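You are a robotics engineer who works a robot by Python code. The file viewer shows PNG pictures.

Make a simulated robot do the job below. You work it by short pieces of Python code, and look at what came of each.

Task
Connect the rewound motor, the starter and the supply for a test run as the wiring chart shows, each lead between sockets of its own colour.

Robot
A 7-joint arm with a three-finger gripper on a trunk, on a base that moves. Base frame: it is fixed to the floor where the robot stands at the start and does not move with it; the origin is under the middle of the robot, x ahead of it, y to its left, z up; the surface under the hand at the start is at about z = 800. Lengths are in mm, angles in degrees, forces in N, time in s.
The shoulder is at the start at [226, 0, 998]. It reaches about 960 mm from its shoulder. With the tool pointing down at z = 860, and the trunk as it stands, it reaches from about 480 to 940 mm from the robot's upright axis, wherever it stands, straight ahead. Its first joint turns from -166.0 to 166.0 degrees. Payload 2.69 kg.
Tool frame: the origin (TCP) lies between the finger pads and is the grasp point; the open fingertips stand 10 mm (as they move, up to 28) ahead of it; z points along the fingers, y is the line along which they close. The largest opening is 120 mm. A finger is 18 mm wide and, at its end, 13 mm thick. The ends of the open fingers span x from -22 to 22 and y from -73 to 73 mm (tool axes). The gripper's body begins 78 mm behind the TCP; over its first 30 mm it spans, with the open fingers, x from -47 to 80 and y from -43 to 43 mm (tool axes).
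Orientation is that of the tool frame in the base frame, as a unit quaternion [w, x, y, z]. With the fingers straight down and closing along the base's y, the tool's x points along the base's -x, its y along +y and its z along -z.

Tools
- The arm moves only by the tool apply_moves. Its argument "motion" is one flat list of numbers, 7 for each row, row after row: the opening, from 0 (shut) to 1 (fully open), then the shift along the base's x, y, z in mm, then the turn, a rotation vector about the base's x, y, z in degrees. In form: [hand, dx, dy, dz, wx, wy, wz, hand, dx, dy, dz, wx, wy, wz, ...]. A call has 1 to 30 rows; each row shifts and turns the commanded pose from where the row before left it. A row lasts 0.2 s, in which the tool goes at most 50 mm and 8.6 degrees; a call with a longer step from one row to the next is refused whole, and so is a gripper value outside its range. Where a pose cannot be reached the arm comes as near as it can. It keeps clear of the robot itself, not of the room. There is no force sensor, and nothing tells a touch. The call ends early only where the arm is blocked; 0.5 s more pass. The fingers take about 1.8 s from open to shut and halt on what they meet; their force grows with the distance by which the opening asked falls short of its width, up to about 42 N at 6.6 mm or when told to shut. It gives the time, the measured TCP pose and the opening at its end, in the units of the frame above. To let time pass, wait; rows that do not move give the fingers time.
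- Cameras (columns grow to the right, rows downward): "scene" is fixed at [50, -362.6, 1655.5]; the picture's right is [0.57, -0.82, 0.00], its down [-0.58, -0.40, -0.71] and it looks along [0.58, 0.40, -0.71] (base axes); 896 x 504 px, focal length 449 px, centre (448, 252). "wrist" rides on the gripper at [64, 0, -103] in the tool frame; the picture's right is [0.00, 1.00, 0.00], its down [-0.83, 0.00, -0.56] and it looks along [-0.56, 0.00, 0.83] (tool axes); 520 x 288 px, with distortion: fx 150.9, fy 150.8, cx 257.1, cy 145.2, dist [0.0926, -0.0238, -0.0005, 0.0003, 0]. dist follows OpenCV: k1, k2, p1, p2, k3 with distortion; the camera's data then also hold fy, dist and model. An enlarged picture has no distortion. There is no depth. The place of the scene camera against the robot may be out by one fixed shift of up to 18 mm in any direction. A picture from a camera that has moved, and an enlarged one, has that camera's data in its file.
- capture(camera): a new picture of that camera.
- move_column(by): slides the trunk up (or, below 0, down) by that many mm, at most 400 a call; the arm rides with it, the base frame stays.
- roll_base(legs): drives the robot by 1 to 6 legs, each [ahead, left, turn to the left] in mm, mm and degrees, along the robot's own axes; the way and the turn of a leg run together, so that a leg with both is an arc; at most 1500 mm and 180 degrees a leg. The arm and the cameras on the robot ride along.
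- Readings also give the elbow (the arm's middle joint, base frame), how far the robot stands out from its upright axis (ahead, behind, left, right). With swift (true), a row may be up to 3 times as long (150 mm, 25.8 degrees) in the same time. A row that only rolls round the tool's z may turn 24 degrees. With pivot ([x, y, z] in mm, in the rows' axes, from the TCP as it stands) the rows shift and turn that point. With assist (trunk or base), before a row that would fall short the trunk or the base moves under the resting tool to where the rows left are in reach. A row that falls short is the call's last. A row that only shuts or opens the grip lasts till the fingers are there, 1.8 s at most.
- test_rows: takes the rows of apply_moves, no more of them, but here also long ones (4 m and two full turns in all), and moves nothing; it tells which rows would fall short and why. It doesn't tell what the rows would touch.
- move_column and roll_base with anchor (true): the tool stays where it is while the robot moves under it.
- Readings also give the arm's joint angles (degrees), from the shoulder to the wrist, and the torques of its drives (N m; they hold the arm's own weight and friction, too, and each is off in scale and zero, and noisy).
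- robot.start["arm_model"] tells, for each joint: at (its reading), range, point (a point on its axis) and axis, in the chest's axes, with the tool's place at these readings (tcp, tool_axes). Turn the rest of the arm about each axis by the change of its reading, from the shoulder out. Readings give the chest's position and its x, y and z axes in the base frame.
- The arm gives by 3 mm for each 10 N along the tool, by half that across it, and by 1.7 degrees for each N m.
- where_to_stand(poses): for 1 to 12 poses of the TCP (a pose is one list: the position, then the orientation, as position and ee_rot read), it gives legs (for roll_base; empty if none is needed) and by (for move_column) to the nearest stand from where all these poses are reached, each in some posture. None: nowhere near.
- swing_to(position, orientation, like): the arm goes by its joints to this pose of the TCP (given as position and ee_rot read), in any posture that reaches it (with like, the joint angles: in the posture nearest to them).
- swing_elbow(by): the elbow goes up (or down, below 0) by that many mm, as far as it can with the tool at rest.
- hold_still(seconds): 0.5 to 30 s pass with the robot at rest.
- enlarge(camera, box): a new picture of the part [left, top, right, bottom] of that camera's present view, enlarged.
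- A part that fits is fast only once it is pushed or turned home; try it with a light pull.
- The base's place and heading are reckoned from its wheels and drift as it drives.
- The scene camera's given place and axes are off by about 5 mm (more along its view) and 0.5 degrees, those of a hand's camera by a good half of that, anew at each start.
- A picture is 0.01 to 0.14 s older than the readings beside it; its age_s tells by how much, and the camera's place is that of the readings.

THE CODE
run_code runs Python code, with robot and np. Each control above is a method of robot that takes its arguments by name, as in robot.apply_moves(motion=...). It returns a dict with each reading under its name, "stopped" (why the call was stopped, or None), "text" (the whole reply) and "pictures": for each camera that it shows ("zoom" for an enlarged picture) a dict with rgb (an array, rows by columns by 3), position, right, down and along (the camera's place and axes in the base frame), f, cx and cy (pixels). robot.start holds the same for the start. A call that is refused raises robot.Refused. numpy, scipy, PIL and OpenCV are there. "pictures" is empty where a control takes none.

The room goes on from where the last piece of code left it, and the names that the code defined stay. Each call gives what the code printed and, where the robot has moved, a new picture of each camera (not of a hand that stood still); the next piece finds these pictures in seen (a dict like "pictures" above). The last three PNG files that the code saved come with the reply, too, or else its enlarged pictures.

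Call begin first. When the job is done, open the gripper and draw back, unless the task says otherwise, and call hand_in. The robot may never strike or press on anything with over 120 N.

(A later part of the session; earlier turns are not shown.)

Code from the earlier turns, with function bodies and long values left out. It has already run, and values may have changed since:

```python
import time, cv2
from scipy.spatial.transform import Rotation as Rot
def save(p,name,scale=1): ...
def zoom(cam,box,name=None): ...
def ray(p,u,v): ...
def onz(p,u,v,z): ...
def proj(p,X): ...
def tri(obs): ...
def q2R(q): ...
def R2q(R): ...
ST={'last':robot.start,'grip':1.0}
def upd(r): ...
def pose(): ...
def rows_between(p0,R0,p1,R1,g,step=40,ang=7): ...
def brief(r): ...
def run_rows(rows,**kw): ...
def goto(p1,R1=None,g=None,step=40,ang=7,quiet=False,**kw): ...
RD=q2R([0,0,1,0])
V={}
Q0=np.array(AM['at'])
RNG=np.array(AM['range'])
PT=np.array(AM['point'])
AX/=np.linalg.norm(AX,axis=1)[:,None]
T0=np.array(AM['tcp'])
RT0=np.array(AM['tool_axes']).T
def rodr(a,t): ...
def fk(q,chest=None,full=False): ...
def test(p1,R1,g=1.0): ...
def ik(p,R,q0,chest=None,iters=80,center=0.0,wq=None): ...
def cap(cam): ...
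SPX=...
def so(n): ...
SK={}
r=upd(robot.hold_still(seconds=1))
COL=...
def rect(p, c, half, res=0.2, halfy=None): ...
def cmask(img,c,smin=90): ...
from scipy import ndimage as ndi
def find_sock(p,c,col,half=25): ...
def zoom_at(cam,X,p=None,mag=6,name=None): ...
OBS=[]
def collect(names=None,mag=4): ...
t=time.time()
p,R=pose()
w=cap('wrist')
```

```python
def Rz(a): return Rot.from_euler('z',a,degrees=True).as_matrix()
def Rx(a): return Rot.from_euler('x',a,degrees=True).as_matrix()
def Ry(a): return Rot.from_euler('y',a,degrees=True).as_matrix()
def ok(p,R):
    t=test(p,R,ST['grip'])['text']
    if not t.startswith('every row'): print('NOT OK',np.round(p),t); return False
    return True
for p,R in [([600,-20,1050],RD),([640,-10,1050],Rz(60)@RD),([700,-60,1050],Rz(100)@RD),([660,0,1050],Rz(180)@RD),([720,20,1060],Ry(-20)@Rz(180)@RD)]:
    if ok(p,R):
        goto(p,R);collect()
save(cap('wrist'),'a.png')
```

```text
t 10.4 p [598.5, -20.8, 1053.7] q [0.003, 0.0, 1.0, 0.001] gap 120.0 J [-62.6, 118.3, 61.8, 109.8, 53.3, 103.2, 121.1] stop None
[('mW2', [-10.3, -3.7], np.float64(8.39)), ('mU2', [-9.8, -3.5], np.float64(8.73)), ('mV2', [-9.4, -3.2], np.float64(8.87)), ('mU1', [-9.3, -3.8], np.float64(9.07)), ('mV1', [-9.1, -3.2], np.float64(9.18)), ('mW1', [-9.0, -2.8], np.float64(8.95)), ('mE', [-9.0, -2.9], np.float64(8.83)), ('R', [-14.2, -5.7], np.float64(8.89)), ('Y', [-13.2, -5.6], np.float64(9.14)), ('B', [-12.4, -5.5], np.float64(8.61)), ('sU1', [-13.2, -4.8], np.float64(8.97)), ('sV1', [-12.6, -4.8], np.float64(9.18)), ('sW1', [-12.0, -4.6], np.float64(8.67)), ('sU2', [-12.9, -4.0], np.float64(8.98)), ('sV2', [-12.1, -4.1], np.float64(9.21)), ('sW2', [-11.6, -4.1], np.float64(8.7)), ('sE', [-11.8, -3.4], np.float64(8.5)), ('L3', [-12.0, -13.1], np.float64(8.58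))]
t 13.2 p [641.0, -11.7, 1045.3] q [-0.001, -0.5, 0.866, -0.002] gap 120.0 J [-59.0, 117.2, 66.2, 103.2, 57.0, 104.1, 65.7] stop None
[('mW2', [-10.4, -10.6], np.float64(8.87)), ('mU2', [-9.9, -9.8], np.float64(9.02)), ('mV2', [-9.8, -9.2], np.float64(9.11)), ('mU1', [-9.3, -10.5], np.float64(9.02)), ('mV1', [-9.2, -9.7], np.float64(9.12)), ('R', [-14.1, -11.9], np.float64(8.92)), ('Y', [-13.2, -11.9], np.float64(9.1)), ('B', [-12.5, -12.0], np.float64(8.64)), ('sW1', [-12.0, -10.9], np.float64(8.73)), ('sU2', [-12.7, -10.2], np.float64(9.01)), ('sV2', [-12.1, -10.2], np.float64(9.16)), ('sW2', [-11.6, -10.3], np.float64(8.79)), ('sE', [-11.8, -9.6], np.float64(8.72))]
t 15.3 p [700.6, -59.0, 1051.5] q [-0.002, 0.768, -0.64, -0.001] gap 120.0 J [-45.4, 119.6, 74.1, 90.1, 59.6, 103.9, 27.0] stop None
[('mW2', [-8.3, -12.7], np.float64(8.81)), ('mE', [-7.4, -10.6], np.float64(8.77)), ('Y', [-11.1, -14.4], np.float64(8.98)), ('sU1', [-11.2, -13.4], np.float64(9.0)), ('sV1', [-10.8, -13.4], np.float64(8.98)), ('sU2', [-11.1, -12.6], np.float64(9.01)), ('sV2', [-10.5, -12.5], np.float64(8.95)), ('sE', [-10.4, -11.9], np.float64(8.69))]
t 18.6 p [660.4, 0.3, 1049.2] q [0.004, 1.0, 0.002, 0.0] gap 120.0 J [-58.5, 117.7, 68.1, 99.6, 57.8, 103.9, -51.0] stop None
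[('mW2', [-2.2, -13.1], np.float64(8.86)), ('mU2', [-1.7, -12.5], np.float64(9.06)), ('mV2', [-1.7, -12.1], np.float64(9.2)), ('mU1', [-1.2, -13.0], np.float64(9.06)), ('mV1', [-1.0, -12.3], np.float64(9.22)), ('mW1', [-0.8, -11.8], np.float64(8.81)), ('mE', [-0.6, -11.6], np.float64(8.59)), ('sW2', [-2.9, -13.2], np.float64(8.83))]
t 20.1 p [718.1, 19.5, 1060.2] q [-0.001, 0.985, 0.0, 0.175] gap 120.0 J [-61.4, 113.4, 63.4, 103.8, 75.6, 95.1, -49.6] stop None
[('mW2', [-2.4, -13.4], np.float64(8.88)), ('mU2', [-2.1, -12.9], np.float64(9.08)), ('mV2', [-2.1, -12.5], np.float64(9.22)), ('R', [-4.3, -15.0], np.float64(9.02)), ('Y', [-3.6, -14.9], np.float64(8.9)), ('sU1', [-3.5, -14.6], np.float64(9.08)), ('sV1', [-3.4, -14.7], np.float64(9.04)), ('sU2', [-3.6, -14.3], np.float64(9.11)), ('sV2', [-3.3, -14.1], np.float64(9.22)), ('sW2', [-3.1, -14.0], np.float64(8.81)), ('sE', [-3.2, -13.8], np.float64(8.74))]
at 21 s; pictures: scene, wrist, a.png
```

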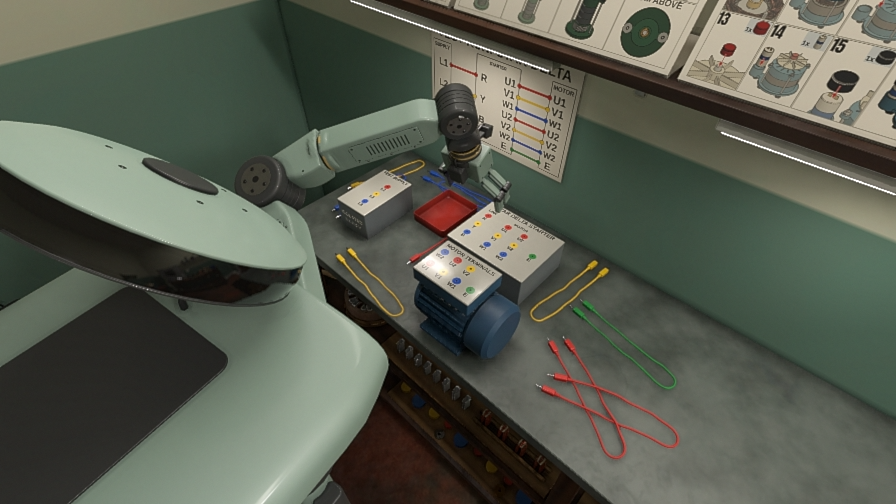

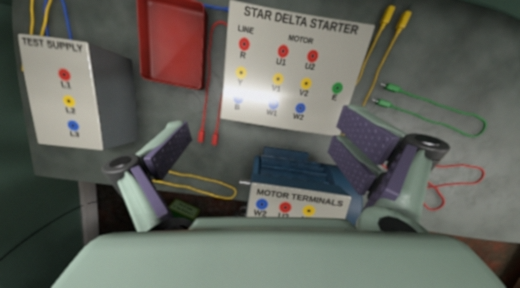

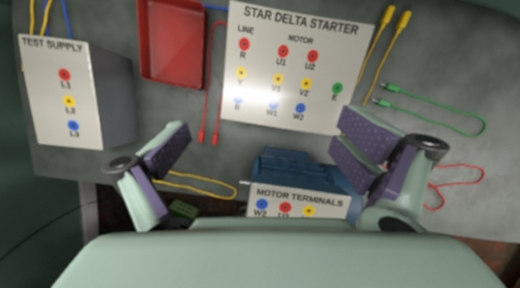

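```python
RF=Rz(180)@RD
for p,R in [([740,200,1020],Ry(-25)@RF),([720,350,1000],Ry(-25)@RF),([760,450,990],Ry(-30)@RF)]:
    if ok(p,R):
        goto(p,R);collect()
V['w3']=cap('wrist')
V['z3']=zoom('wrist',[130,20,390,164],'a.png')
```

```text
t 22.0 p [740.4, 201.2, 1021.6] q [0.001, 0.977, 0.002, 0.214] gap 120.0 J [-76.4, 102.0, 64.5, 99.3, 84.5, 90.6, -26.9] stop None
[('R', [-5.0, -13.6], np.float64(9.03)), ('Y', [-4.3, -13.5], np.float64(9.13)), ('sU1', [-4.1, -13.1], np.float64(9.07)), ('sV1', [-4.0, -13.0], np.float64(9.19)), ('sU2', [-4.1, -12.6], np.float64(9.11)), ('sV2', [-3.7, -12.4], np.float64(9.19)), ('sE', [-3.5, -11.9], np.float64(8.67)), ('L1', [-1.5, -15.3], np.float64(8.87))]
t 23.7 p [717.6, 350.2, 997.2] q [0.002, 0.976, 0.001, 0.217] gap 120.0 J [-84.7, 96.9, 65.4, 88.1, 85.7, 89.8, -6.0] stop None
[('R', [-1.3, -15.6], np.float64(9.14)), ('Y', [-1.0, -15.4], np.float64(9.25)), ('B', [-0.9, -15.0], np.float64(8.89)), ('L1', [1.6, -12.4], np.float64(8.25)), ('L3', [2.7, -12.6], np.float64(8.64))]
t 25.2 p [760.2, 448.6, 993.2] q [0.003, 0.967, -0.001, 0.257] gap 120.0 J [-78.3, 96.2, 66.3, 65.0, 87.7, 85.1, 11.9] stop None
[('L3', [2.2, -9.9], np.float64(8.68))]
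at 26 s; pictures: scene, wrist, a.png
```

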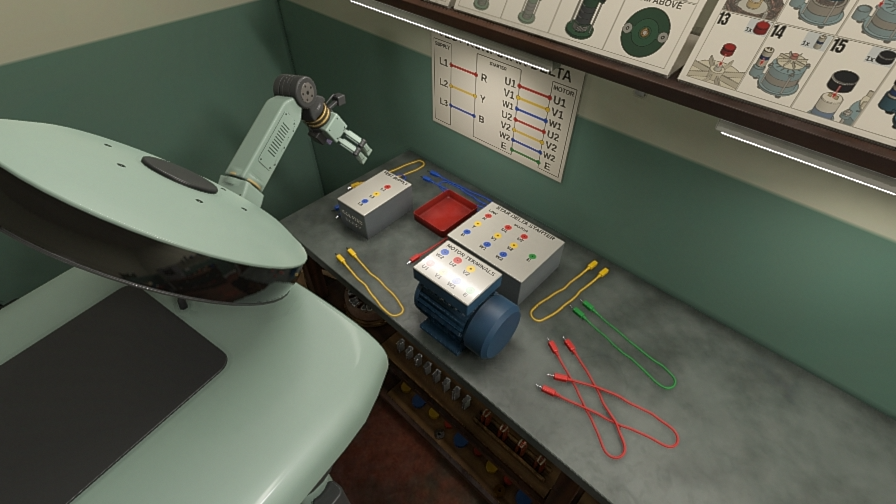

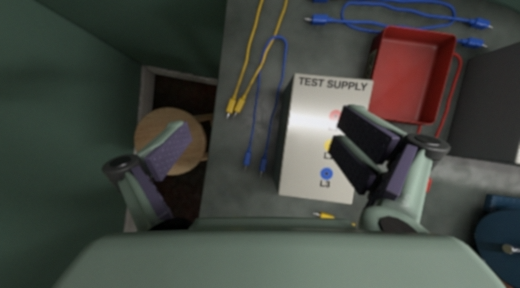

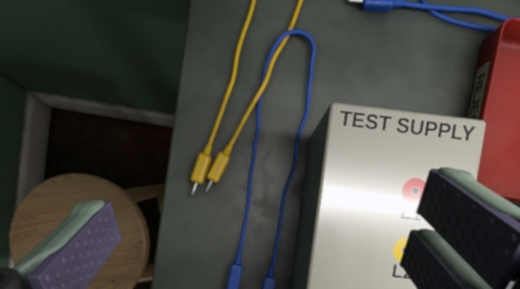

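```python
from scipy.optimize import least_squares
NAMES=list(SK)
def fixw(p,c):
    A=np.array([p['right'],p['down'],p['along']]).T
    A2=A@Rot.from_rotvec(np.radians(c[3:6])).as_matrix()
    q=dict(p);q['position']=np.array(p['position'])+A@c[:3];q['right'],q['down'],q['along']=A2.T;return q
def grp(n): return {'m':0,'L':2}.get(n[0],1)
def unpack(x):
    P={n:np.r_[x[15+2*i:17+2*i],x[12+grp(n)]] for i,n in enumerate(NAMES)}
    return x[:6],x[6:12],P
def resid(x):
    cw,cs,P=unpack(x);out=[]
    for o in OBS:
        p=fixw(o['pic'],cw);X=P[o['n']];d=(X-p['position'])@p['along']
        out+=list((proj(p,X)-o['uv'])*d/p['f'])
    for n in NAMES:
        k,u,v=SPX[n];p=fixw(V[k],cs);X=P[n];d=(X-p['position'])@p['along']
        out+=list((proj(p,X)-[u,v])*d/p['f']*2)
    out+=list(cw[:3]/3*0.3)+list(cw[3:]/0.3*0.3)+list(cs[:3]/12*0.3)+list(cs[3:]/0.5*0.3)
    return np.array(out)
x0=np.r_[np.zeros(12),975,890,895,np.concatenate([SK[n][:2] for n in NAMES])]
s=least_squares(resid,x0,loss='soft_l1',f_scale=0.5)
CW,CS,P=unpack(s.x);print(CW,CS)
rr=resid(s.x)[:2*len(OBS)].reshape(-1,2)
print('rms',rr.std(),np.abs(rr).max())
last=None
for o,r_ in zip(OBS,rr):
    if last is None or np.linalg.norm(o['tp']-last)>1: print();print(o['tp'],end=' ');last=o['tp']
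    print(o['n'],np.round(r_,1),end=' ')
print();print(resid(s.x)[2*len(OBS):-12]/2)
for n in P: print(n,P[n])
```

```text
[-4.57  1.21  2.83 -0.26 -0.01  0.23] [-1.32  3.28  0.13 -0.3   0.29  0.1 ]
rms 0.6726954700212756 2.561232069578575

[ 719.9    7.5 1042.9] R [-0.4  0.2] Y [-0.2  0.1] B [-0.3  0.1] sU1 [-0.1 -0.1] sV1 [-0.  -0.1] sW1 [-0.3 -0. ] sU2 [-0.3 -0.1] sV2 [-0.2 -0. ] sW2 [-0.4 -0.1] sE [-0.4 -0. ] L1 [-0.3  0.1] L2 [-0.1  0.2] 
[ 599.   -20.8 1053.4] mW2 [-0.5  0.7] mU2 [-0.2  0.4] mV2 [-0.   0.2] mU1 [-0.3  0.2] mV1 [-0.3  0.3] mW1 [-0.3  0.2] mE [0.2 0.3] R [-0.2  0.2] Y [-0.1  0.1] B [-0.3  0.3] sU1 [ 0.2 -0.1] sV1 [0.2 0. ] sW1 [-0.1  0.2] sU2 [ 0.1 -0. ] sV2 [0.1 0. ] sW2 [-0.1  0.1] sE [0.2 0. ] L3 [-0.2  0.6] 
[ 640.9  -11.6 1045.4] mW2 [1.1 0.4] mU2 [1.4 0. ] mV2 [ 1.3 -0.1] mU1 [1.7 0.1] mV1 [ 1.6 -0. ] R [0.7 0.2] Y [0.9 0.3] B [0.9 0.3] sW1 [1.  0.2] sU2 [0.8 0.1] sV2 [0.9 0.1] sW2 [ 0.9 -0. ] sE [0.8 0. ] 
[ 700.7  -59.  1051.2] mW2 [ 0.9 -0.8] mE [ 1.4 -1.3] Y [ 0.1 -0.4] sU1 [ 0.1 -0.5] sV1 [ 0.2 -0.4] sU2 [-0.1 -0.9] sV2 [ 0.1 -0.9] sE [ 0.  -1.1] 
[ 660.1    0.3 1049.4] mW2 [-0.2 -0.5] mU2 [-0.  -0.3] mV2 [-0.1 -0.4] mU1 [-0.1 -0.2] mV1 [-0.  -0.3] mW1 [-0.  -0.2] mE [-0.4 -0.3] sW2 [-0.3 -0.3] 
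[ 718.1   19.8 1060.2] mW2 [-0.2  0.1] mU2 [-0.1  0.3] mV2 [-0.   0.1] R [-0.8 -0.1] Y [-0.9  0.2] sU1 [-1.1  0.3] sV1 [-1.1  0.3] sU2 [-0.9  0.1] sV2 [-0.9  0.1] sW2 [-0.6  0.1] sE [-0.9  0. ] 
[ 741.   200.7 1022.5] R [ 1.4 -1.2] Y [ 1.2 -0.9] sU1 [ 1.2 -0.7] sV1 [ 1.1 -0.7] sU2 [ 1.5 -0.8] sV2 [ 1.4 -0.7] sE [ 1.5 -0.6] L1 [-0.4 -0.7] 
[717.6 349.8 997.3] R [-0.7  2.1] Y [-0.8  2. ] B [-0.7  1.8] L1 [-0.   2.6] L3 [-0.5  1.5] 
[760.3 449.  993.6] L3 [0.5 0.1] 
[ 0.   -0.01  0.05 -0.    0.07 -0.    0.02  0.03 -0.03 -0.03 -0.09  0.04 -0.09 -0.01  0.05  0.09  0.1  -0.05  0.18 -0.08 -0.07 -0.04 -0.05 -0.    0.05 -0.03
 -0.08  0.03 -0.04 -0.02  0.17  0.06 -0.1  -0.   -0.02  0.07 -0.06  0.05 -0.03 -0.09]
mW2 [599.36  17.36 972.81]
mU2 [594.12 -18.35 972.81]
mV2 [589.24 -53.89 972.81]
mU1 [555.53  23.38 972.81]
mV1 [550.64 -12.27 972.81]
mW1 [545.5  -47.9  972.81]
mE [540.64 -83.22 972.81]
R [840.99  46.23 887.79]
Y [799.51  52.77 887.79]
B [758.16  59.14 887.79]
sU1 [830.67 -17.64 887.79]
sV1 [789.4  -11.17 887.79]
sW1 [748.07  -5.03 887.79]
sU2 [823.08 -67.07 887.79]
sV2 [781.75 -60.64 887.79]
sW2 [740.4  -54.4  887.79]
sE [ 773.35 -114.86  887.79]
L1 [788.39 341.26 888.03]
L2 [746.82 346.5  888.03]
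L3 [705.57 351.65 888.03]
at 26 s; pictures: none, as the robot has not moved
```

```python
SK={n:P[n].copy() for n in P}
_zoom=zoom;_cap=cap
def cap(cam): 
    p=robot.capture(camera=cam)['pictures'][cam]; return fixw(p,CW if cam=='wrist' else CS)
def zoom(cam,box,name=None):
    p=robot.enlarge(camera=cam,box=[float(b) for b in box])['pictures']['zoom']
    if name: save(p,name)
    return fixw(p,CW if cam=='wrist' else CS)
ZT=798.0
def grid(img,P,step=50,res=None):
    img=img.copy();x0,y0=P[0,0,:2];res=P[0,0,0]-P[1,0,0];H,W=img.shape[:2];ov=img.copy()
    for x in np.arange(np.ceil(P[-1,0,0]/step)*step,x0,step):
        i=int(round((x0-x)/res));cv2.line(ov,(0,i),(W,i),(255,255,255),1);cv2.putText(img,str(int(x)),(2,i-2),0,0.38,(255,255,255),1);cv2.putText(ov,str(int(x)),(2,i-2),0,0.38,(255,255,255),1)
    for y in np.arange(np.ceil(P[0,-1,1]/step)*step,y0,step):
        j=int(round((y0-y)/res));cv2.line(ov,(j,0),(j,H),(255,255,255),1);cv2.putText(img,str(int(y)),(j+2,H-4),0,0.38,(255,255,255),1);cv2.putText(ov,str(int(y)),(j+2,H-4),0,0.38,(255,255,255),1)
    return cv2.addWeighted(img,0.78,ov,0.22,0)
def scene_map(c=(720,0),hx=380,hy=620,res=1.0,z=ZT+5,name='map.png'):
    pics=[zoom('scene',b) for b in ([280,130,580,300],[400,180,700,350],[340,260,640,430],[480,330,780,500])]
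    out,P=rect(cap('scene'),[c[0],c[1],z],hx,res,hy)
    for p in pics:
        im,_=rect(p,[c[0],c[1],z],hx,res,hy);uv=proj(p,P);H,W=p['rgb'].shape[:2]
        m=(uv[...,0]>2)&(uv[...,0]<W-3)&(uv[...,1]>2)&(uv[...,1]<H-3);out[m]=im[m]
    save(grid(out,P),name)
scene_map()
w=fixw(V['w3'],CW);z=zoom('wrist',[190,0,530-10,190])
im,P_=rect(z,[850,330,ZT+5],230,0.6,280);save(grid(im,P_),'a.png')
zoom('wrist',[340,20,470,130],'b.png')
```

```text
at 26 s; pictures: map.png, a.png, b.png
```

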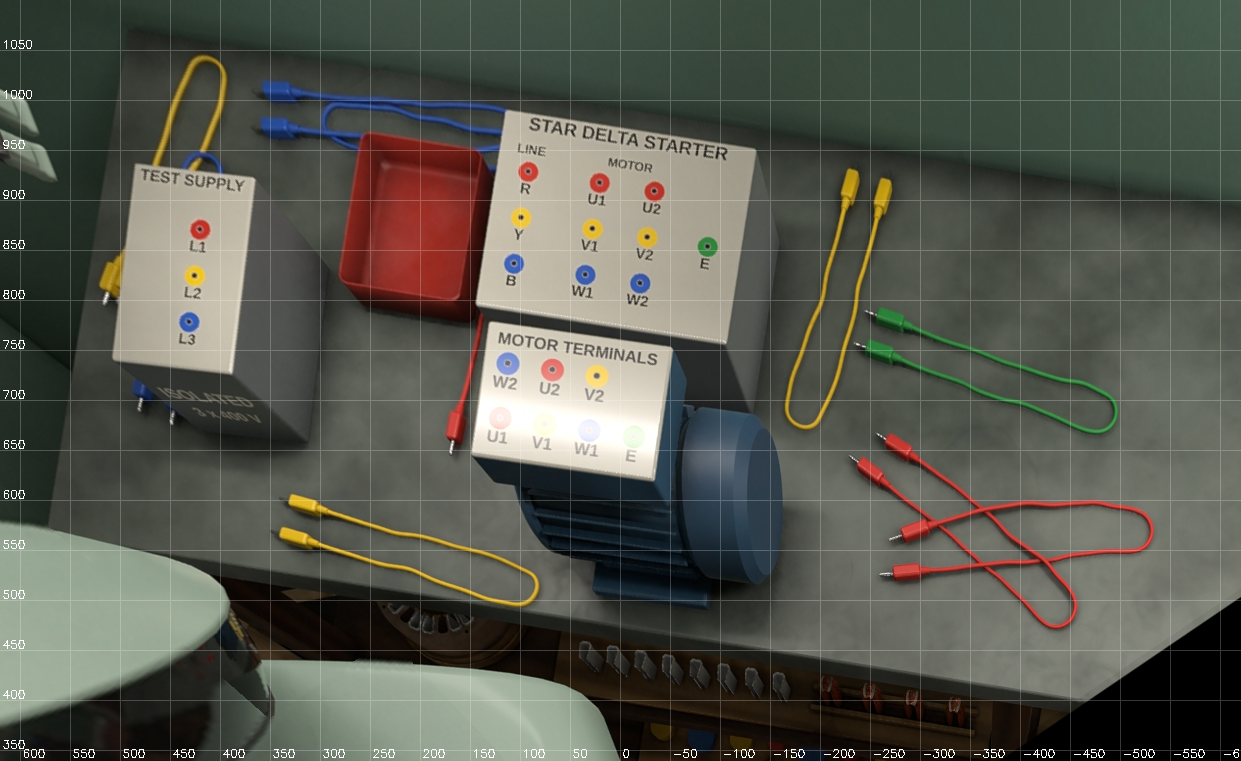

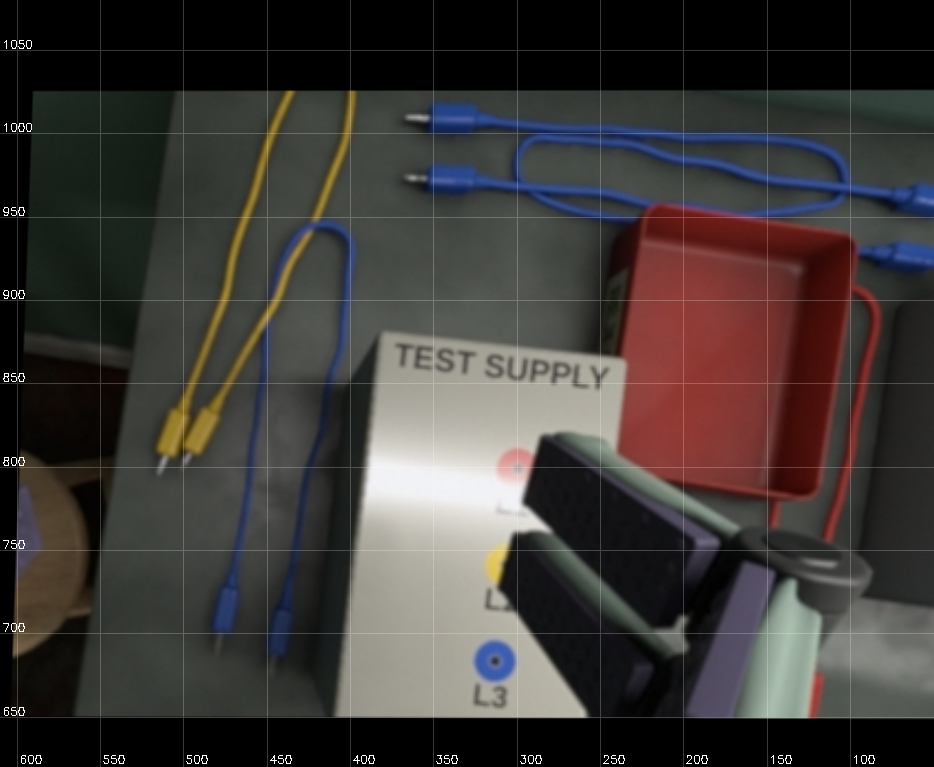

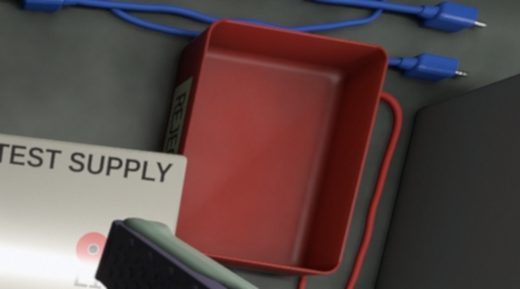

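```python
for p,R in [([700,200,1060],Ry(-20)@RF),([660,-100,1060],Ry(-10)@RF),([600,-330,1000],RF)]:
    if ok(p,R): goto(p,R)
def grip(g,n=1):
    ST['grip']=g; r=run_rows([[g,0,0,0,0,0,0]]*n); return r
brief(grip(14/120,3))
p,R=pose()
zs=zoom_at('scene',p+[0,0,40],mag=3.5,name='a.png')
zoom('wrist',[170,70,350,220],'b.png')
```

```text
t 27.6 p [701.8, 201.2, 1056.1] q [0.001, 0.985, -0.001, 0.175] gap 120.0 J [-78.6, 105.5, 60.9, 99.1, 78.0, 97.1, -26.6] stop None
t 29.6 p [660.8, -100.1, 1060.1] q [-0.001, 0.996, 0.003, 0.086] gap 120.0 J [-46.8, 118.0, 65.0, 103.3, 65.1, 101.0, -65.6] stop None
t 31.5 p [599.7, -327.1, 1000.7] q [-0.002, 1.0, 0.0, 0.001] gap 120.0 J [-9.6, 114.3, 77.3, 92.0, 65.0, 101.0, -87.4] stop None
t 33.4 p [599.7, -327.0, 1000.8] q [0.0, 1.0, 0.0, -0.002] gap 14.5 J [-9.8, 114.1, 77.1, 92.0, 64.8, 100.8, -87.4] stop None
at 33 s; pictures: scene, wrist, a.png, b.png
```

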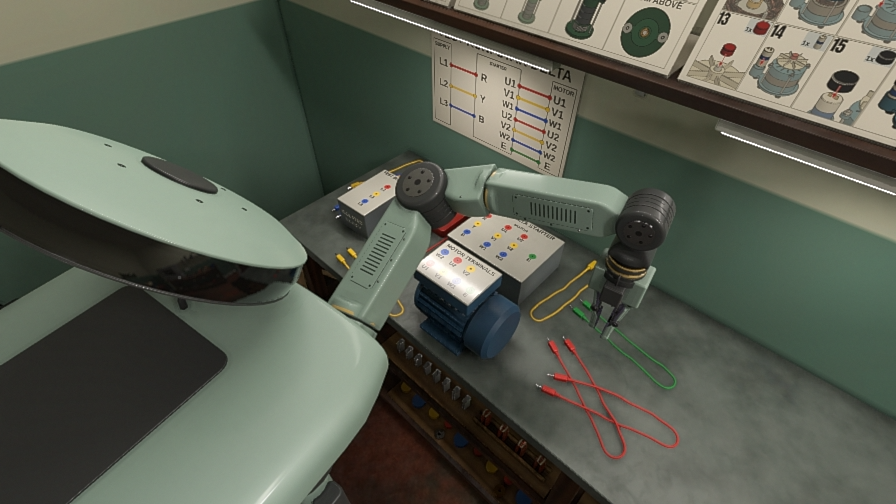

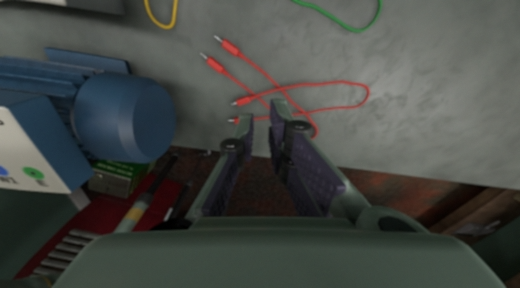

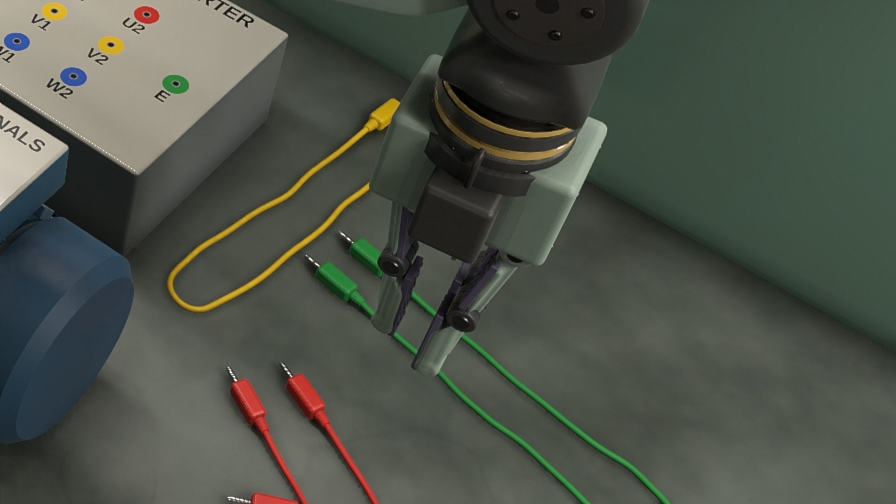

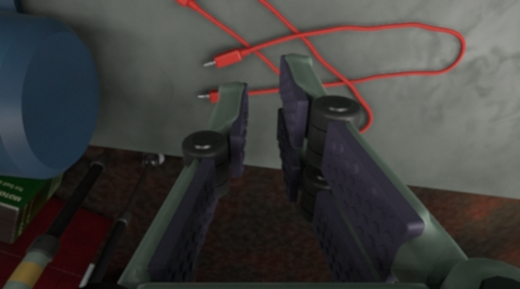

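```python
def frame(zd,xd):
    z=np.array(zd,float);z/=np.linalg.norm(z);x=np.array(xd,float);x-=z*(x@z);x/=np.linalg.norm(x);return np.array([x,np.cross(z,x),z]).T
def toolview(p,plane,lim,res=0.25,off=0):
    tp,tR=pose()
    a=np.arange(lim[0],lim[1],res);b=np.arange(lim[2],lim[3],res)
    Bm,Am=np.meshgrid(b,a,indexing='ij')   # columns: tool z, rows: other
    L=np.zeros(Am.shape+(3,));L[...,2]=Am;L[...,plane]=Bm;L[...,1-plane]=off
    uv=proj(p,L@tR.T+tp).astype(np.float32)
    img=cv2.remap(np.ascontiguousarray(p['rgb']),uv[...,0],uv[...,1],cv2.INTER_LINEAR);ov=img.copy()
    for t in np.arange(np.ceil(lim[0]/20)*20,lim[1],20):
        j=int((t-lim[0])/res);cv2.line(ov,(j,0),(j,len(b)),(255,255,255),1)
        for m in (img,ov): cv2.putText(m,str(int(t)),(j+2,12),0,0.4,(255,255,0),1)
    for t in np.arange(np.ceil(lim[2]/20)*20,lim[3],20):
        i=int((t-lim[2])/res);cv2.line(ov,(0,i),(len(a),i),(255,255,255),1)
        for m in (img,ov): cv2.putText(m,str(int(t)),(2,i-2),0,0.4,(255,255,0),1)
    return cv2.addWeighted(img,0.7,ov,0.3,0)
p=np.array([620,-470,1100.]);camp=cap('scene')['position'];d=camp-(p+[0,60,0]);d/=np.linalg.norm(d)
zd=np.array([0,-1,0.]);zd-=d*(zd@d)
Ra=frame(zd,np.cross(d,zd)*1);print(Ra)
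Rb=frame(zd,d)
if Ra[0,0]<0: Ra=frame(zd,-np.cross(d,zd))
if ok(p,Ra):
    goto(p,Ra);tp,tR=pose()
    z=zoom_at('scene',tp-tR[:,2]*80,mag=3.2);save(toolview(z,0,[-220,50,-80,120],0.3),'a.png')
    if ok(p,Rb):
        goto(p,Rb);tp,tR=pose()
        z=zoom_at('scene',tp-tR[:,2]*80,mag=3.2);save(toolview(z,1,[-220,50,-90,90],0.3),'b.png')
```

```text
[[ 0.69 -0.72 -0.04]
 [-0.    0.06 -1.  ]
 [ 0.72  0.69  0.04]]
STOPPED time_s: 37.2
position: [617.2, -439.2, 1077.0]
ee_rot: [0.535, 0.783, -0.229, 0.218]
finger_gap: 14.5
joint angles: [-22.7, 87.6, 64.3, 113.2, 91.9, 44.5, -61.3]
joint torques: [0.71, 14.98, -9.13, 0.03, 0.12, -1.65, 0.16]
elbow: [570.9, 108.3, 1003.8]
joints allow a turn about the tool's z of: [230.0, -110.0]
trunk travel left (down, up): [-579.0, 34.0]
robot x, y, heading: [-3.2, -0.7, -0.2]
stands out: [683.0, 306.0, 306.0, 473.0]
chest position: [127.2, -1.1, 1001.6]
chest axes: [[1.0, -0.0002, -0.0004], [0.0002, 1.0, 0.0001], [0.0004, -0.0001, 1.0]]
stopped in row 13: the arm was blocked; the commanded pose is now the measured one
t 37.2 p [617.2, -439.2, 1077.0] q [0.535, 0.783, -0.229, 0.218] gap 14.5 J [-22.7, 87.6, 64.3, 113.2, 91.9, 44.5, -61.3] stop stopped in row 13: the arm was blocked; the commanded pose is now the measured one
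STOPPED time_s: 41.1
position: [619.4, -461.7, 1102.2]
ee_rot: [0.363, 0.396, -0.593, 0.599]
finger_gap: 14.5
joint angles: [-24.6, 91.1, 73.1, 112.4, 87.7, 16.2, 19.7]
joint torques: [0.1, 14.13, -9.09, 0.41, 0.11, -1.86, 0.16]
elbow: [566.1, 117.9, 1008.1]
joints allow a turn about the tool's z of: [150.0, -350.0]
trunk travel left (down, up): [-567.0, 46.0]
robot x, y, heading: [-3.0, -0.7, -0.2]
stands out: [664.0, 306.0, 306.0, 490.0]
chest position: [125.8, -0.6, 989.5]
chest axes: [[1.0, -0.0001, -0.0001], [0.0001, 1.0, 0.0], [0.0001, 0.0, 1.0]]
stopped in row 13: the arm was blocked; the commanded pose is now the measured one
t 41.1 p [619.4, -461.7, 1102.2] q [0.363, 0.396, -0.593, 0.599] gap 14.5 J [-24.6, 91.1, 73.1, 112.4, 87.7, 16.2, 19.7] stop stopped in row 13: the arm was blocked; the commanded pose is now the measured one
at 41 s; pictures: scene, wrist, a.png, b.png
```

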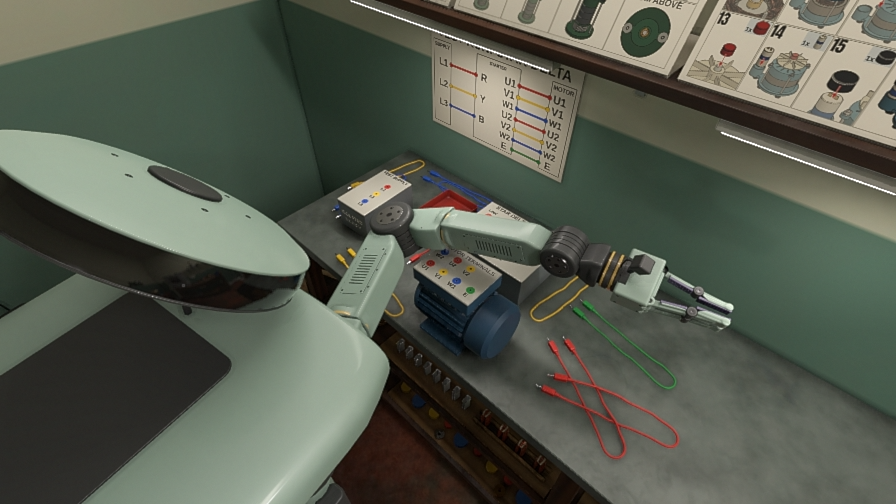

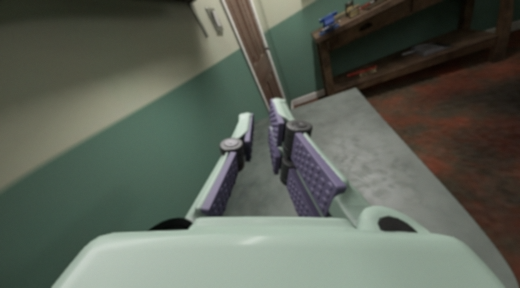

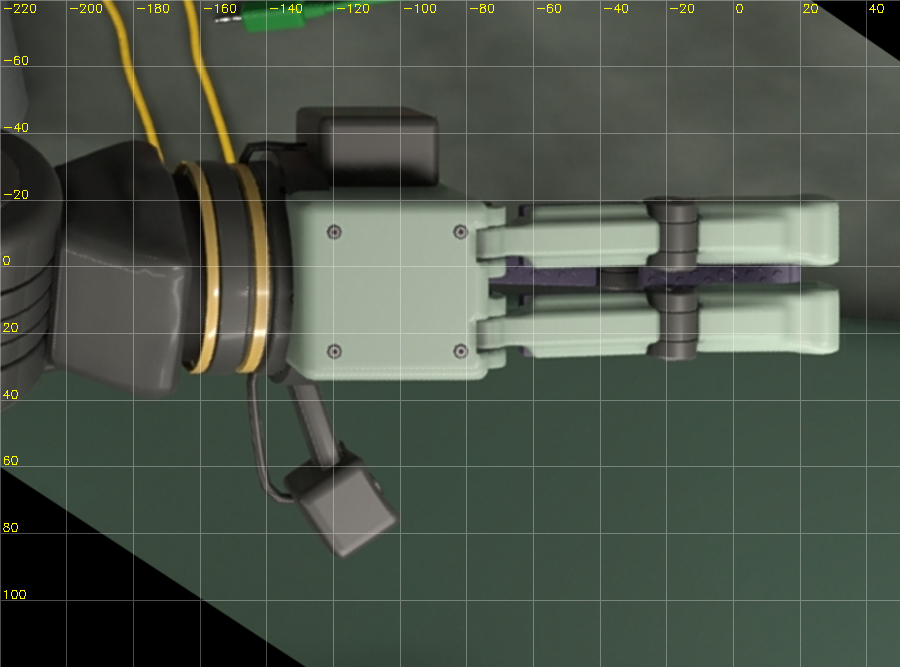

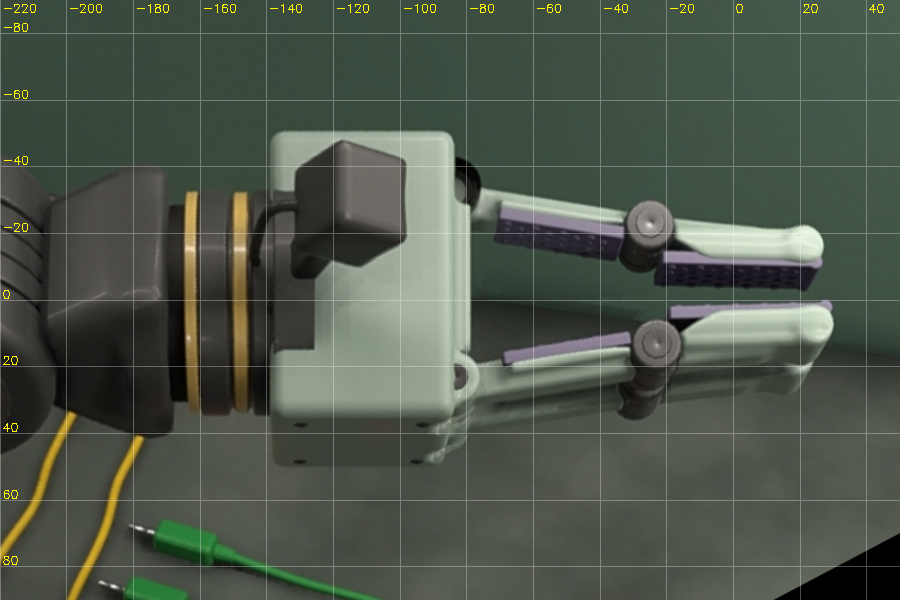

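```python
class Halt(Exception): pass
def run_rows(rows,**kw):
    for i in range(0,len(rows),30):
        r=upd(robot.apply_moves(motion=[float(x) for row in rows[i:i+30] for x in row],**kw))
        if r['stopped'] or 'out of reach' in r['text']:
            print(r['text']); raise Halt('stopped')
    return r
r=upd(robot.swing_elbow(by=110));print(r['text'])
z=zoom('scene',[385,232,534,316],'a.png')
for n in ['mU1','mV1','mW1','mE','mW2','mU2','mV2']:
    b=find_sock(z,SK[n],COL[n]);print(n,None if b is None else b[0]-SK[n])
```

```text
time_s: 43.3
position: [618.9, -461.5, 1102.3]
ee_rot: [0.363, 0.397, -0.593, 0.599]
finger_gap: 14.5
joint angles: [-28.0, 106.9, 83.5, 112.4, -8.8, 2.1, 105.6]
joint torques: [-0.13, 13.31, -9.03, -1.94, -0.03, -0.35, 0.11]
elbow: [547.3, 131.1, 1101.4]
trunk travel left (down, up): [-567.0, 46.0]
robot x, y, heading: [-3.2, -0.6, -0.2]
stands out: [664.0, 306.0, 306.0, 490.0]
chest position: [126.0, -0.3, 991.3]
chest axes: [[1.0, 0.0, 0.0001], [0.0, 1.0, 0.0], [-0.0001, 0.0, 1.0]]
mU1 None
mV1 None
mW1 None
mE None
mW2 None
mU2 [-0.04 -0.05 -0.  ]
mV2 [-0.23 -0.12 -0.  ]
at 43 s; pictures: scene, wrist, a.png
```

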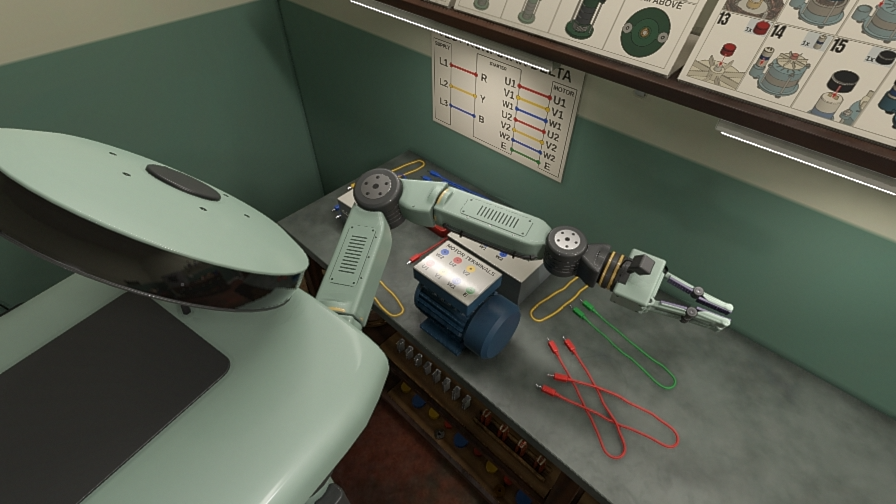

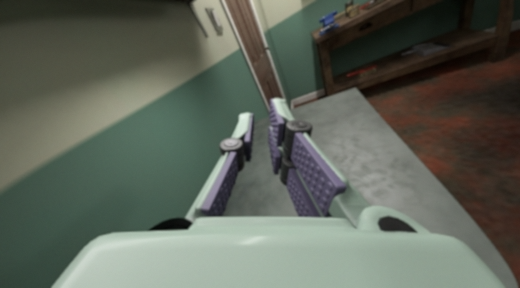

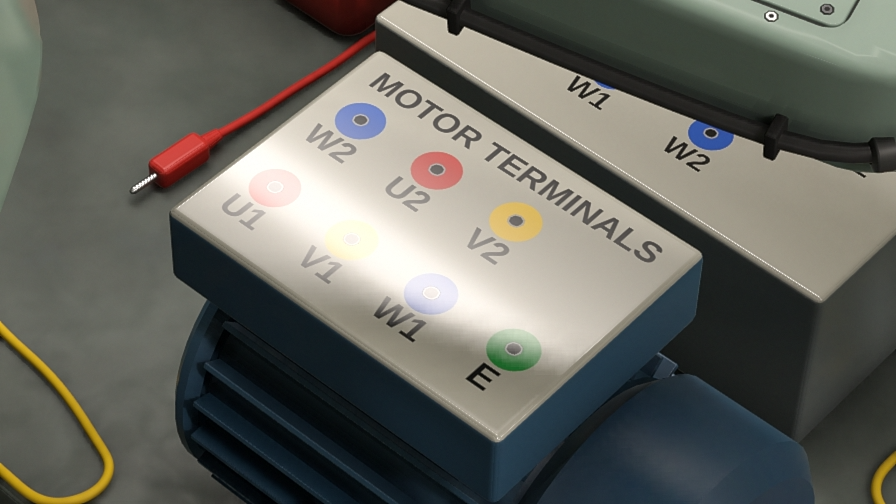

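```python
TH=np.degrees(np.arctan2(*(SK['R']-SK['B']+SK['sU1']-SK['sW1']+SK['sU2']-SK['sW2'])[[1,0]]));print('TH',TH, np.degrees(np.arctan2(*(SK['mU1']-SK['mE'])[[1,0]]))-90,np.degrees(np.arctan2(*(SK['L1']-SK['L3'])[[1,0]])))
TH=-8.6;RTB=Rz(TH)
def uv(p): return np.asarray(p,float)@RTB
def xy(u,v,z): return RTB@np.array([u,v,z],float)
sM,sS,sP=[fixw(V[k],CS) for k in ('sM','sS','sP')]
print('motor',[uv(onz(sM,*q,972.8)) for q in [(170,210),(381,51),(703,256),(497,442)]])
print('starter',[uv(onz(sS,*q,887.8)) for q in [(106,235),(376,37),(809,279)]],uv(onz(sM,821,303,887.8)))
print('supply',[uv(onz(sP,*q,888)) for q in [(136,262),(421,89),(581,177),(296,364)]],'bottom',uv(onz(sP,589,322,798)))
sc=cap('scene');w3=fixw(V['w3'],CW)
print('tray',[uv(onz(sP,*q,828)) for q in [(595,343),(805,208),(770,460)]])
print('floor corner',uv(onz(w3,142,66,0)),uv(onz(w3,128,225,0)),uv(onz(w3,215,78,0)),'table left',uv(onz(w3,220,60,798)),uv(onz(w3,203,200,798)))
print('stool',uv(onz(w3,170,142,450)),uv(onz(w3,135,142,450)))
for n in SK: print(n,uv(SK[n]))
def sim(q,p1,R1,chest=None,n=None):
    p0,R0=fk(q,chest);rv=Rot.from_matrix(R1@R0.T).as_rotvec();n=n or int(max(2,np.linalg.norm(p1-p0)/15,np.degrees(np.linalg.norm(rv))/4));Q=[]
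    for i in range(1,n+1):
        q,e,a=ik(p0+(p1-p0)*i/n,Rot.from_rotvec(rv*i/n).as_matrix()@R0,q,chest,iters=12);Q.append(q)
    return np.array(Q),e,a
ch=(np.array([125.5,-1,998.5]),np.eye(3))
for qa,qb in [([-9.8,114.1,77.1,92.0,64.8,100.8,-87.4],[-22.7,87.6,64.3,113.2,91.9,44.5,-61.3]),([-46.8,118.0,65.0,103.3,65.1,101.0,-65.6],[-9.6,114.3,77.3,92.0,65.0,101.0,-87.4]),([-61.4,113.4,63.4,103.8,75.6,95.1,-49.6],[-76.4,102.0,64.5,99.3,84.5,90.6,-26.9]),([-78.3,96.2,66.3,65.0,87.7,85.1,11.9],[-78.6,105.5,60.9,99.1,78.0,97.1,-26.6])]:
    Q,e,a=sim(np.array(qa),*fk(qb,ch),ch);print(Q[-1],qb,fk(Q[-1],ch,True)[2][3],fk(qb,ch,True)[2][3])
```

```text
TH -8.749677365339531 -7.953953874988059 -7.149480612406417
motor [array([513.68, 124.96, 972.8 ]), array([620.64, 125.18, 972.8 ]), array([621.38, -22.14, 972.8 ]), array([514.47, -22.87, 972.8 ])]
starter [array([698.16, 199.21, 887.8 ]), array([875.26, 198.36, 887.8 ]), array([873.93, -28.5 , 887.8 ])] [697.8  -27.82 887.8 ]
supply [array([601.1 , 514.94, 888.  ]), array([777.75, 521.14, 888.  ]), array([781.65, 413.48, 888.  ]), array([604.91, 407.77, 888.  ])] bottom [782.59 415.94 798.  ]
tray [array([749.91, 375.92, 828.  ]), array([893.25, 373.51, 828.  ]), array([746.95, 260.17, 828.  ])]
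floor corner [1020.96 1393.44    0.  ] [ -99.82 1381.76    0.  ] [1029.72  909.51    0.  ] table left [818.3 655.6 798. ] [534.67 654.66 798.  ]
stool [598.42 924.46 450.  ] [ 577.47 1062.    450.  ]
mW2 [590.02 106.79 972.81]
mU2 [590.19  70.7  972.81]
mV2 [590.67  34.83 972.81]
mU1 [545.79 106.19 972.81]
mV1 [546.28  70.21 972.81]
mW1 [546.53  34.21 972.81]
mE [547.01  -1.44 972.81]
R [824.62 171.47 887.79]
Y [782.63 171.73 887.79]
B [740.79 171.85 887.79]
sU1 [823.97 106.78 887.79]
sV1 [782.19 107.   887.79]
sW1 [740.41 106.89 887.79]
sU2 [823.86  56.77 887.79]
sV2 [782.02  56.94 887.79]
sW2 [740.2   56.93 887.79]
sE [781.83   2.07 887.79]
L1 [728.49 455.32 888.03]
L2 [686.61 454.28 888.03]
L3 [645.06 453.2  888.03]
[-21.48  85.17  62.43 113.2   93.57  47.21 -61.12] [-22.7, 87.6, 64.3, 113.2, 91.9, 44.5, -61.3] [572.   101.8  984.44] [570.14 108.77 998.67]
[-10.7  119.67  82.08  92.    60.1   96.16 -84.86] [-9.6, 114.3, 77.3, 92.0, 65.0, 101.0, -87.4] [ 536.97   22.35 1180.89] [ 551.59   19.32 1153.68]
[-76.53 102.26  64.72  99.3   84.25  90.31 -26.87] [-76.4, 102.0, 64.5, 99.3, 84.5, 90.6, -26.9] [ 337.67  330.56 1089.65] [ 338.45  330.71 1088.16]
[-78.98 106.16  61.44  99.1   77.38  96.37 -26.44] [-78.6, 105.5, 60.9, 99.1, 78.0, 97.1, -26.6] [ 321.09  327.87 1114.83] [ 323.33  328.48 1111.19]
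at 43 s; pictures: none, as the robot has not moved
```

```python
src=r'''
TF={'A':RTB.T.copy(),'b':np.zeros(3)}
def pose():
    r=ST['last']; return TF['A']@np.array(r['position'],float)+TF['b'],TF['A']@q2R(r['ee_rot'])
def chest_now():
    r=ST['last']; return TF['A']@np.array(r['chest position'],float)+TF['b'],TF['A']@np.array(r['chest axes']).T
def qnow(): return np.array(ST['last']['joint angles'],float)
def base_now():
    x,y,h=ST['last']['robot x, y, heading'];p=TF['A']@np.array([x,y,0])+TF['b'];d=TF['A']@np.array([np.cos(np.radians(h)),np.sin(np.radians(h)),0]);return np.array([p[0],p[1],np.degrees(np.arctan2(d[1],d[0]))])
def chest_at(u,v,h,z=1030): return (np.array([u,v,z])+Rz(h)@np.array([128.5,0,0]),Rz(h))
def fk(q,chest=None,full=False):
    R=np.eye(3);t=np.zeros(3);pts=[];axs=[]
    for i in range(7):
        pts.append(R@PT[i]+t);axs.append(R@AX[i])
        Ri=rodr(AX[i],np.radians(q[i]-Q0[i]));t=t+R@(PT[i]-Ri@PT[i]);R=R@Ri
    c,C=chest_now() if chest is None else chest
    p=C@(R@T0+t)+c;Rr=C@R@RT0
    return (p,Rr,np.array(pts)@C.T+c,np.array(axs)@C.T) if full else (p,Rr)
def totab(p,cam):
    q=fixw(p,CW if cam=='wrist' else CS);A,b=(TF['A'],TF['b']) if cam=='wrist' else (RTB.T,np.zeros(3))
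    q['position']=A@q['position']+b
    for k in ('right','down','along'): q[k]=A@q[k]
    return q
def cap(cam): return totab(robot.capture(camera=cam)['pictures'][cam],cam)
def zoom(cam,box,name=None):
    p=robot.enlarge(camera=cam,box=[float(b) for b in box])['pictures']['zoom']
    if name: save(p,name)
    return totab(p,cam)
BOX={'table':([465,-2000,0],[985,655,798]),'wall':([985,-2000,0],[1100,2000,2500]),'shelf':([800,-2000,1370],[1000,2000,1500]),
 'mterm':([513,-23,930],[622,126,973]),'motor':([470,-70,798],[660,140,945]),'shaft':([555,140,855],[580,185,880]),
 'starter':([697,-29,798],[876,200,888]),'supply':([600,407,798],[783,522,888]),'tray':([744,256,798],[895,378,830])}
EXTRA={}
def sdist(P,skip=()):
    d=np.full(len(P),1e9);who=np.array(['']*len(P),dtype=object)
    for n,(lo,hi) in {**BOX,**EXTRA}.items():
        if n in skip: continue
        e=np.maximum(np.array(lo)-P,P-np.array(hi));dd=np.linalg.norm(np.maximum(e,0),axis=1)+np.minimum(e.max(1),0)
        m=dd<d;d[m]=dd[m];who[m]=n
    return d,who
def boxpts(lo,hi,st=12):
    g=[np.linspace(a,b,max(2,int(np.ceil((b-a)/st))+1)) for a,b in zip(lo,hi)];return np.stack(np.meshgrid(*g),-1).reshape(-1,3)
GBODY=np.vstack([boxpts([-29,-44,-138],[29,44,-78],15),boxpts([-48,-17,-132],[-28,17,-88],15),boxpts([52,-17,-135],[86,17,-98],15)])
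def fingerpts(gap):
    h=gap/2;zt=28 if gap<70 else 22
    return np.vstack([boxpts([-22,h,-15],[22,h+13,zt],9),boxpts([-9,-h-13,-15],[9,-h,zt],9),boxpts([-23,h+2,-30],[23,h+21,-15],10),boxpts([-10,-h-21,-30],[10,-h-2,-15],10),boxpts([-22,22,-78],[22,max(36,h+10),-55],12),boxpts([-9,-max(36,h+10),-78],[9,-22,-55],12)])
def armpts(pts,axs,p,R):
    S,E,W=pts[1],pts[3],pts[5];P=[];r=[]
    for t in np.linspace(0.3,1,7): P.append(S+(E-S)*t);r.append(60)
    for t in np.linspace(0.1,0.9,8): P.append(E+(W-E)*t);r.append(62 if t<0.45 else 54)
    P+= [W+axs[5]*12,W-axs[5]*12];r+=[48,48]
    for z in (-200,-175,-150): P.append(p+R[:,2]*z);r.append(43)
    return np.array(P),np.array(r)
def clear(q,chest=None,pR=None,gap=None):
    p,R,pts,axs=fk(q,chest,True);P,r=armpts(pts,axs,p,R);d,w=sdist(P);i=np.argmin(d-r);out=[(round(float((d-r)[i]),1),w[i],int(i))]
    if pR is not None: p,R=pR
    d,w=sdist(GBODY@R.T+p);i=np.argmin(d);out.append((round(float(d[i]),1),w[i]))
    d,w=sdist(fingerpts(ST['grip']*120 if gap is None else gap)@R.T+p);i=np.argmin(d);out.append((round(float(d[i]),1),w[i]))
    return out
def margin(q): return float(np.minimum(q-RNG[:,0],RNG[:,1]-q).min())
def brief(r=None):
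    r=r or ST['last'];p,R=pose()
    print('t',r['time_s'],'p',p.round(1),'z',R[:,2].round(2),'x',R[:,0].round(2),'gap',r['finger_gap'],'J',np.round(r['joint angles']).astype(int).tolist(),'elb',round(r['elbow'][2]))
def run_rows(rows,**kw):
    A=TF['A'].T;rows=[[r[0],*(A@np.array(r[1:4],float)),*(A@np.array(r[4:7],float))] for r in rows]
    for i in range(0,len(rows),30):
        r=upd(robot.apply_moves(motion=[float(x) for row in rows[i:i+30] for x in row],**kw))
        if r['stopped'] or 'out of reach' in r['text']:
            print(r['text']); raise Halt('stopped')
    return r
def test(p1,R1):
    p0,R0=pose();A=TF['A'].T
    rv=Rot.from_matrix(R1@R0.T).as_rotvec(degrees=True)
    return robot.test_rows(motion=[float(ST['grip']),*map(float,A@(np.array(p1)-p0)),*map(float,A@rv)])['text']
def worst(cs): return [min((c[k] for c in cs),key=lambda t:t[0]) for k in range(3)]
def check(p1,R1,q=None,chest=None,gap=None):
    if q is None: q=qnow();p0,R0=pose()
    else: p0,R0=fk(q,chest)
    p1=np.array(p1,float);rv=Rot.from_matrix(R1@R0.T).as_rotvec();n=int(max(2,np.linalg.norm(p1-p0)/15,np.degrees(np.linalg.norm(rv))/4));cs=[];em=0;mg=99
    for i in range(1,n+1):
        pp,RR=p0+(p1-p0)*i/n,Rot.from_rotvec(rv*i/n).as_matrix()@R0
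        q,e,a=ik(pp,RR,q,chest,iters=12);em=max(em,e,a);cs.append(clear(q,chest,(pp,RR),gap));mg=min(mg,margin(q))
    return worst(cs),em,mg,q
def goto(p1,R1=None,g=None,step=40,ang=7,quiet=False,lim=(20,5,-1),**kw):
    p0,R0=pose();p1=np.array(p1,float)
    if R1 is None: R1=R0
    w,em,mg,q=check(p1,R1,gap=None if g is None else g*120)
    if any(w[k][0]<lim[k] for k in range(3)): print('CLEARANCE',w,q);raise Halt('clearance')
    if np.linalg.norm(p1-p0)>15 or em>1:
        t=test(p1,R1)
        if not t.startswith('every row'): print(t,q);raise Halt('reach')
    if g is None: g=ST['grip']
    ST['grip']=g
    r=run_rows(rows_between(p0,R0,p1,R1,g,step,ang),**kw)
    if not quiet: brief(r)
    return r
def family(p,R,q,chest=None,st=5,N=40):
    q,e,a=ik(p,R,q,chest);out=[]
    if e>0.5 or a>0.3: return out
    out=[q]
    for sg in (1,-1):
        qq=q.copy();prev=None
        for k in range(N):
            pp,RR,pts,axs=fk(qq,chest,True);J=np.vstack([np.cross(axs,pp-pts).T/200,axs.T]);n=np.linalg.svd(J)[2][-1]
            if prev is None: n=n*np.sign(n[np.argmax(abs(n))])*sg
            elif n@prev<0: n=-n
            prev=n;q2=qq+n*st*1.5
            if margin(q2)<0: break
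            q2,e,a=ik(p,R,q2,chest,iters=6)
            if e>0.5 or a>0.3: break
            qq=q2;out.append(qq) if sg>0 else out.insert(0,qq)
    return out
def cost(q,chest=None):
    m=np.minimum(q-RNG[:,0],RNG[:,1]-q);c=clear(q,chest,gap=20)[0][0]
    return (np.maximum(0,22-m)**2).sum()/20+max(0,110-c)**2/150+max(0,18-abs(q[5]))**2/30+max(0,-q[0]-80)*max(0,q[1]-104)/10
def bestq(p,R,q=None,chest=None,wd=0.02):
    q=qnow() if q is None else np.array(q,float);F=family(np.array(p,float),R,q,chest)
    if not F: return None
    return min(F,key=lambda f:cost(f,chest)+wd*np.linalg.norm(f-q))
def jcheck(qa,qb,chest=None,gap=None):
    n=int(max(2,abs(qb-qa).max()/3));return worst([clear(qa+(qb-qa)*t,chest,gap=gap) for t in np.linspace(0,1,n+1)[1:]])
def swing(p,R,q,lim=(30,25,25),quiet=False):
    w=jcheck(qnow(),np.array(q))
    if any(w[k][0]<lim[k] for k in range(3)): print('CLEARANCE',w);raise Halt('clearance')
    A=TF['A'].T
    r=upd(robot.swing_to(position=[float(x) for x in A@(np.array(p,float)-TF['b'])],orientation=R2q(A@R),like=[float(x) for x in q]))
    if r['stopped']: print(r['text']);raise Halt('stopped')
    if not quiet: brief(r)
    return r
def down(az): # tool straight down, camera side toward azimuth az
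    return frame([0,0,-1],[np.cos(np.radians(az)),np.sin(np.radians(az)),0])
def dirv(az): return np.array([np.cos(np.radians(az)),np.sin(np.radians(az)),0.])
UP=np.array([0,0,1.])
def Rpick(az,al): # pin points toward az
    f=dirv(az);a=np.radians(al);return frame(f*np.cos(a)-UP*np.sin(a),-f*np.sin(a)-UP*np.cos(a))
def Rins(az,al): # fingers point toward az
    f=dirv(az);a=np.radians(al);return frame(f*np.sin(a)-UP*np.cos(a),UP*np.sin(a)+f*np.cos(a))
'''
open('lib1.py','w').write(src);exec(src)
SKR=SK;SK={n:uv(SKR[n]) for n in SKR}
brief();print(base_now(),chest_now())
print(clear(qnow()),clear(np.array([-22.7, 87.6, 64.3, 113.2, 91.9, 44.5, -61.3])))
def scene_map(c=(725,40),hx=300,hy=640,res=1.0,z=ZT+5,name='map.png'):
    pics=[zoom('scene',b) for b in ([280,130,580,300],[400,180,700,350],[340,260,640,430],[480,300,780,470])]
    out,P=rect(cap('scene'),[c[0],c[1],z],hx,res,hy)
    for p in pics:
        im,_=rect(p,[c[0],c[1],z],hx,res,hy);uv_=proj(p,P);H,W=p['rgb'].shape[:2]
        m=(uv_[...,0]>2)&(uv_[...,0]<W-3)&(uv_[...,1]>2)&(uv_[...,1]<H-3);out[m]=im[m]
    save(grid(out,P),name)
print(uv([770,-260,0]),uv([750,-257,0]))
p=np.array([700,-330,1080.]);R=frame([0,-1,-1],[0,0,1])
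q=bestq(p,R,[-25,107,75,100,80,45,20]);print(q,clear(q),jcheck(qnow(),q),fk(q,None,True)[2][3])
```

```text
t 43.3 p [ 681.  -363.8 1102.3] z [ 0.19 -0.98 -0.02] x [-0.41 -0.1   0.91] gap 14.5 J [-28, 107, 84, 112, -9, 2, 106] elb 1101
[-3.07 -1.07  8.4 ] (array([124.63,  18.54, 991.3 ]), array([[ 0.99, -0.15, -0.  ],
       [ 0.15,  0.99, -0.  ],
       [ 0.  ,  0.  ,  1.  ]]))
[(66.5, 'mterm', 4), (195.8, 'motor'), (253.5, 'motor')] [(-12.8, 'mterm', 7), (173.5, 'motor'), (218.6, 'motor')]
[ 800.22 -141.93    0.  ] [ 780.   -141.96    0.  ]
[-16.87 115.25  77.73  85.86  45.98  61.82  26.74] [(91.6, 'mterm', 4), (157.4, 'shelf'), (237.3, 'shelf')] [(66.9, 'mterm', 4), (157.4, 'shelf'), (237.3, 'shelf')] [ 529.33  141.09 1151.68]
at 43 s; pictures: none, as the robot has not moved
```

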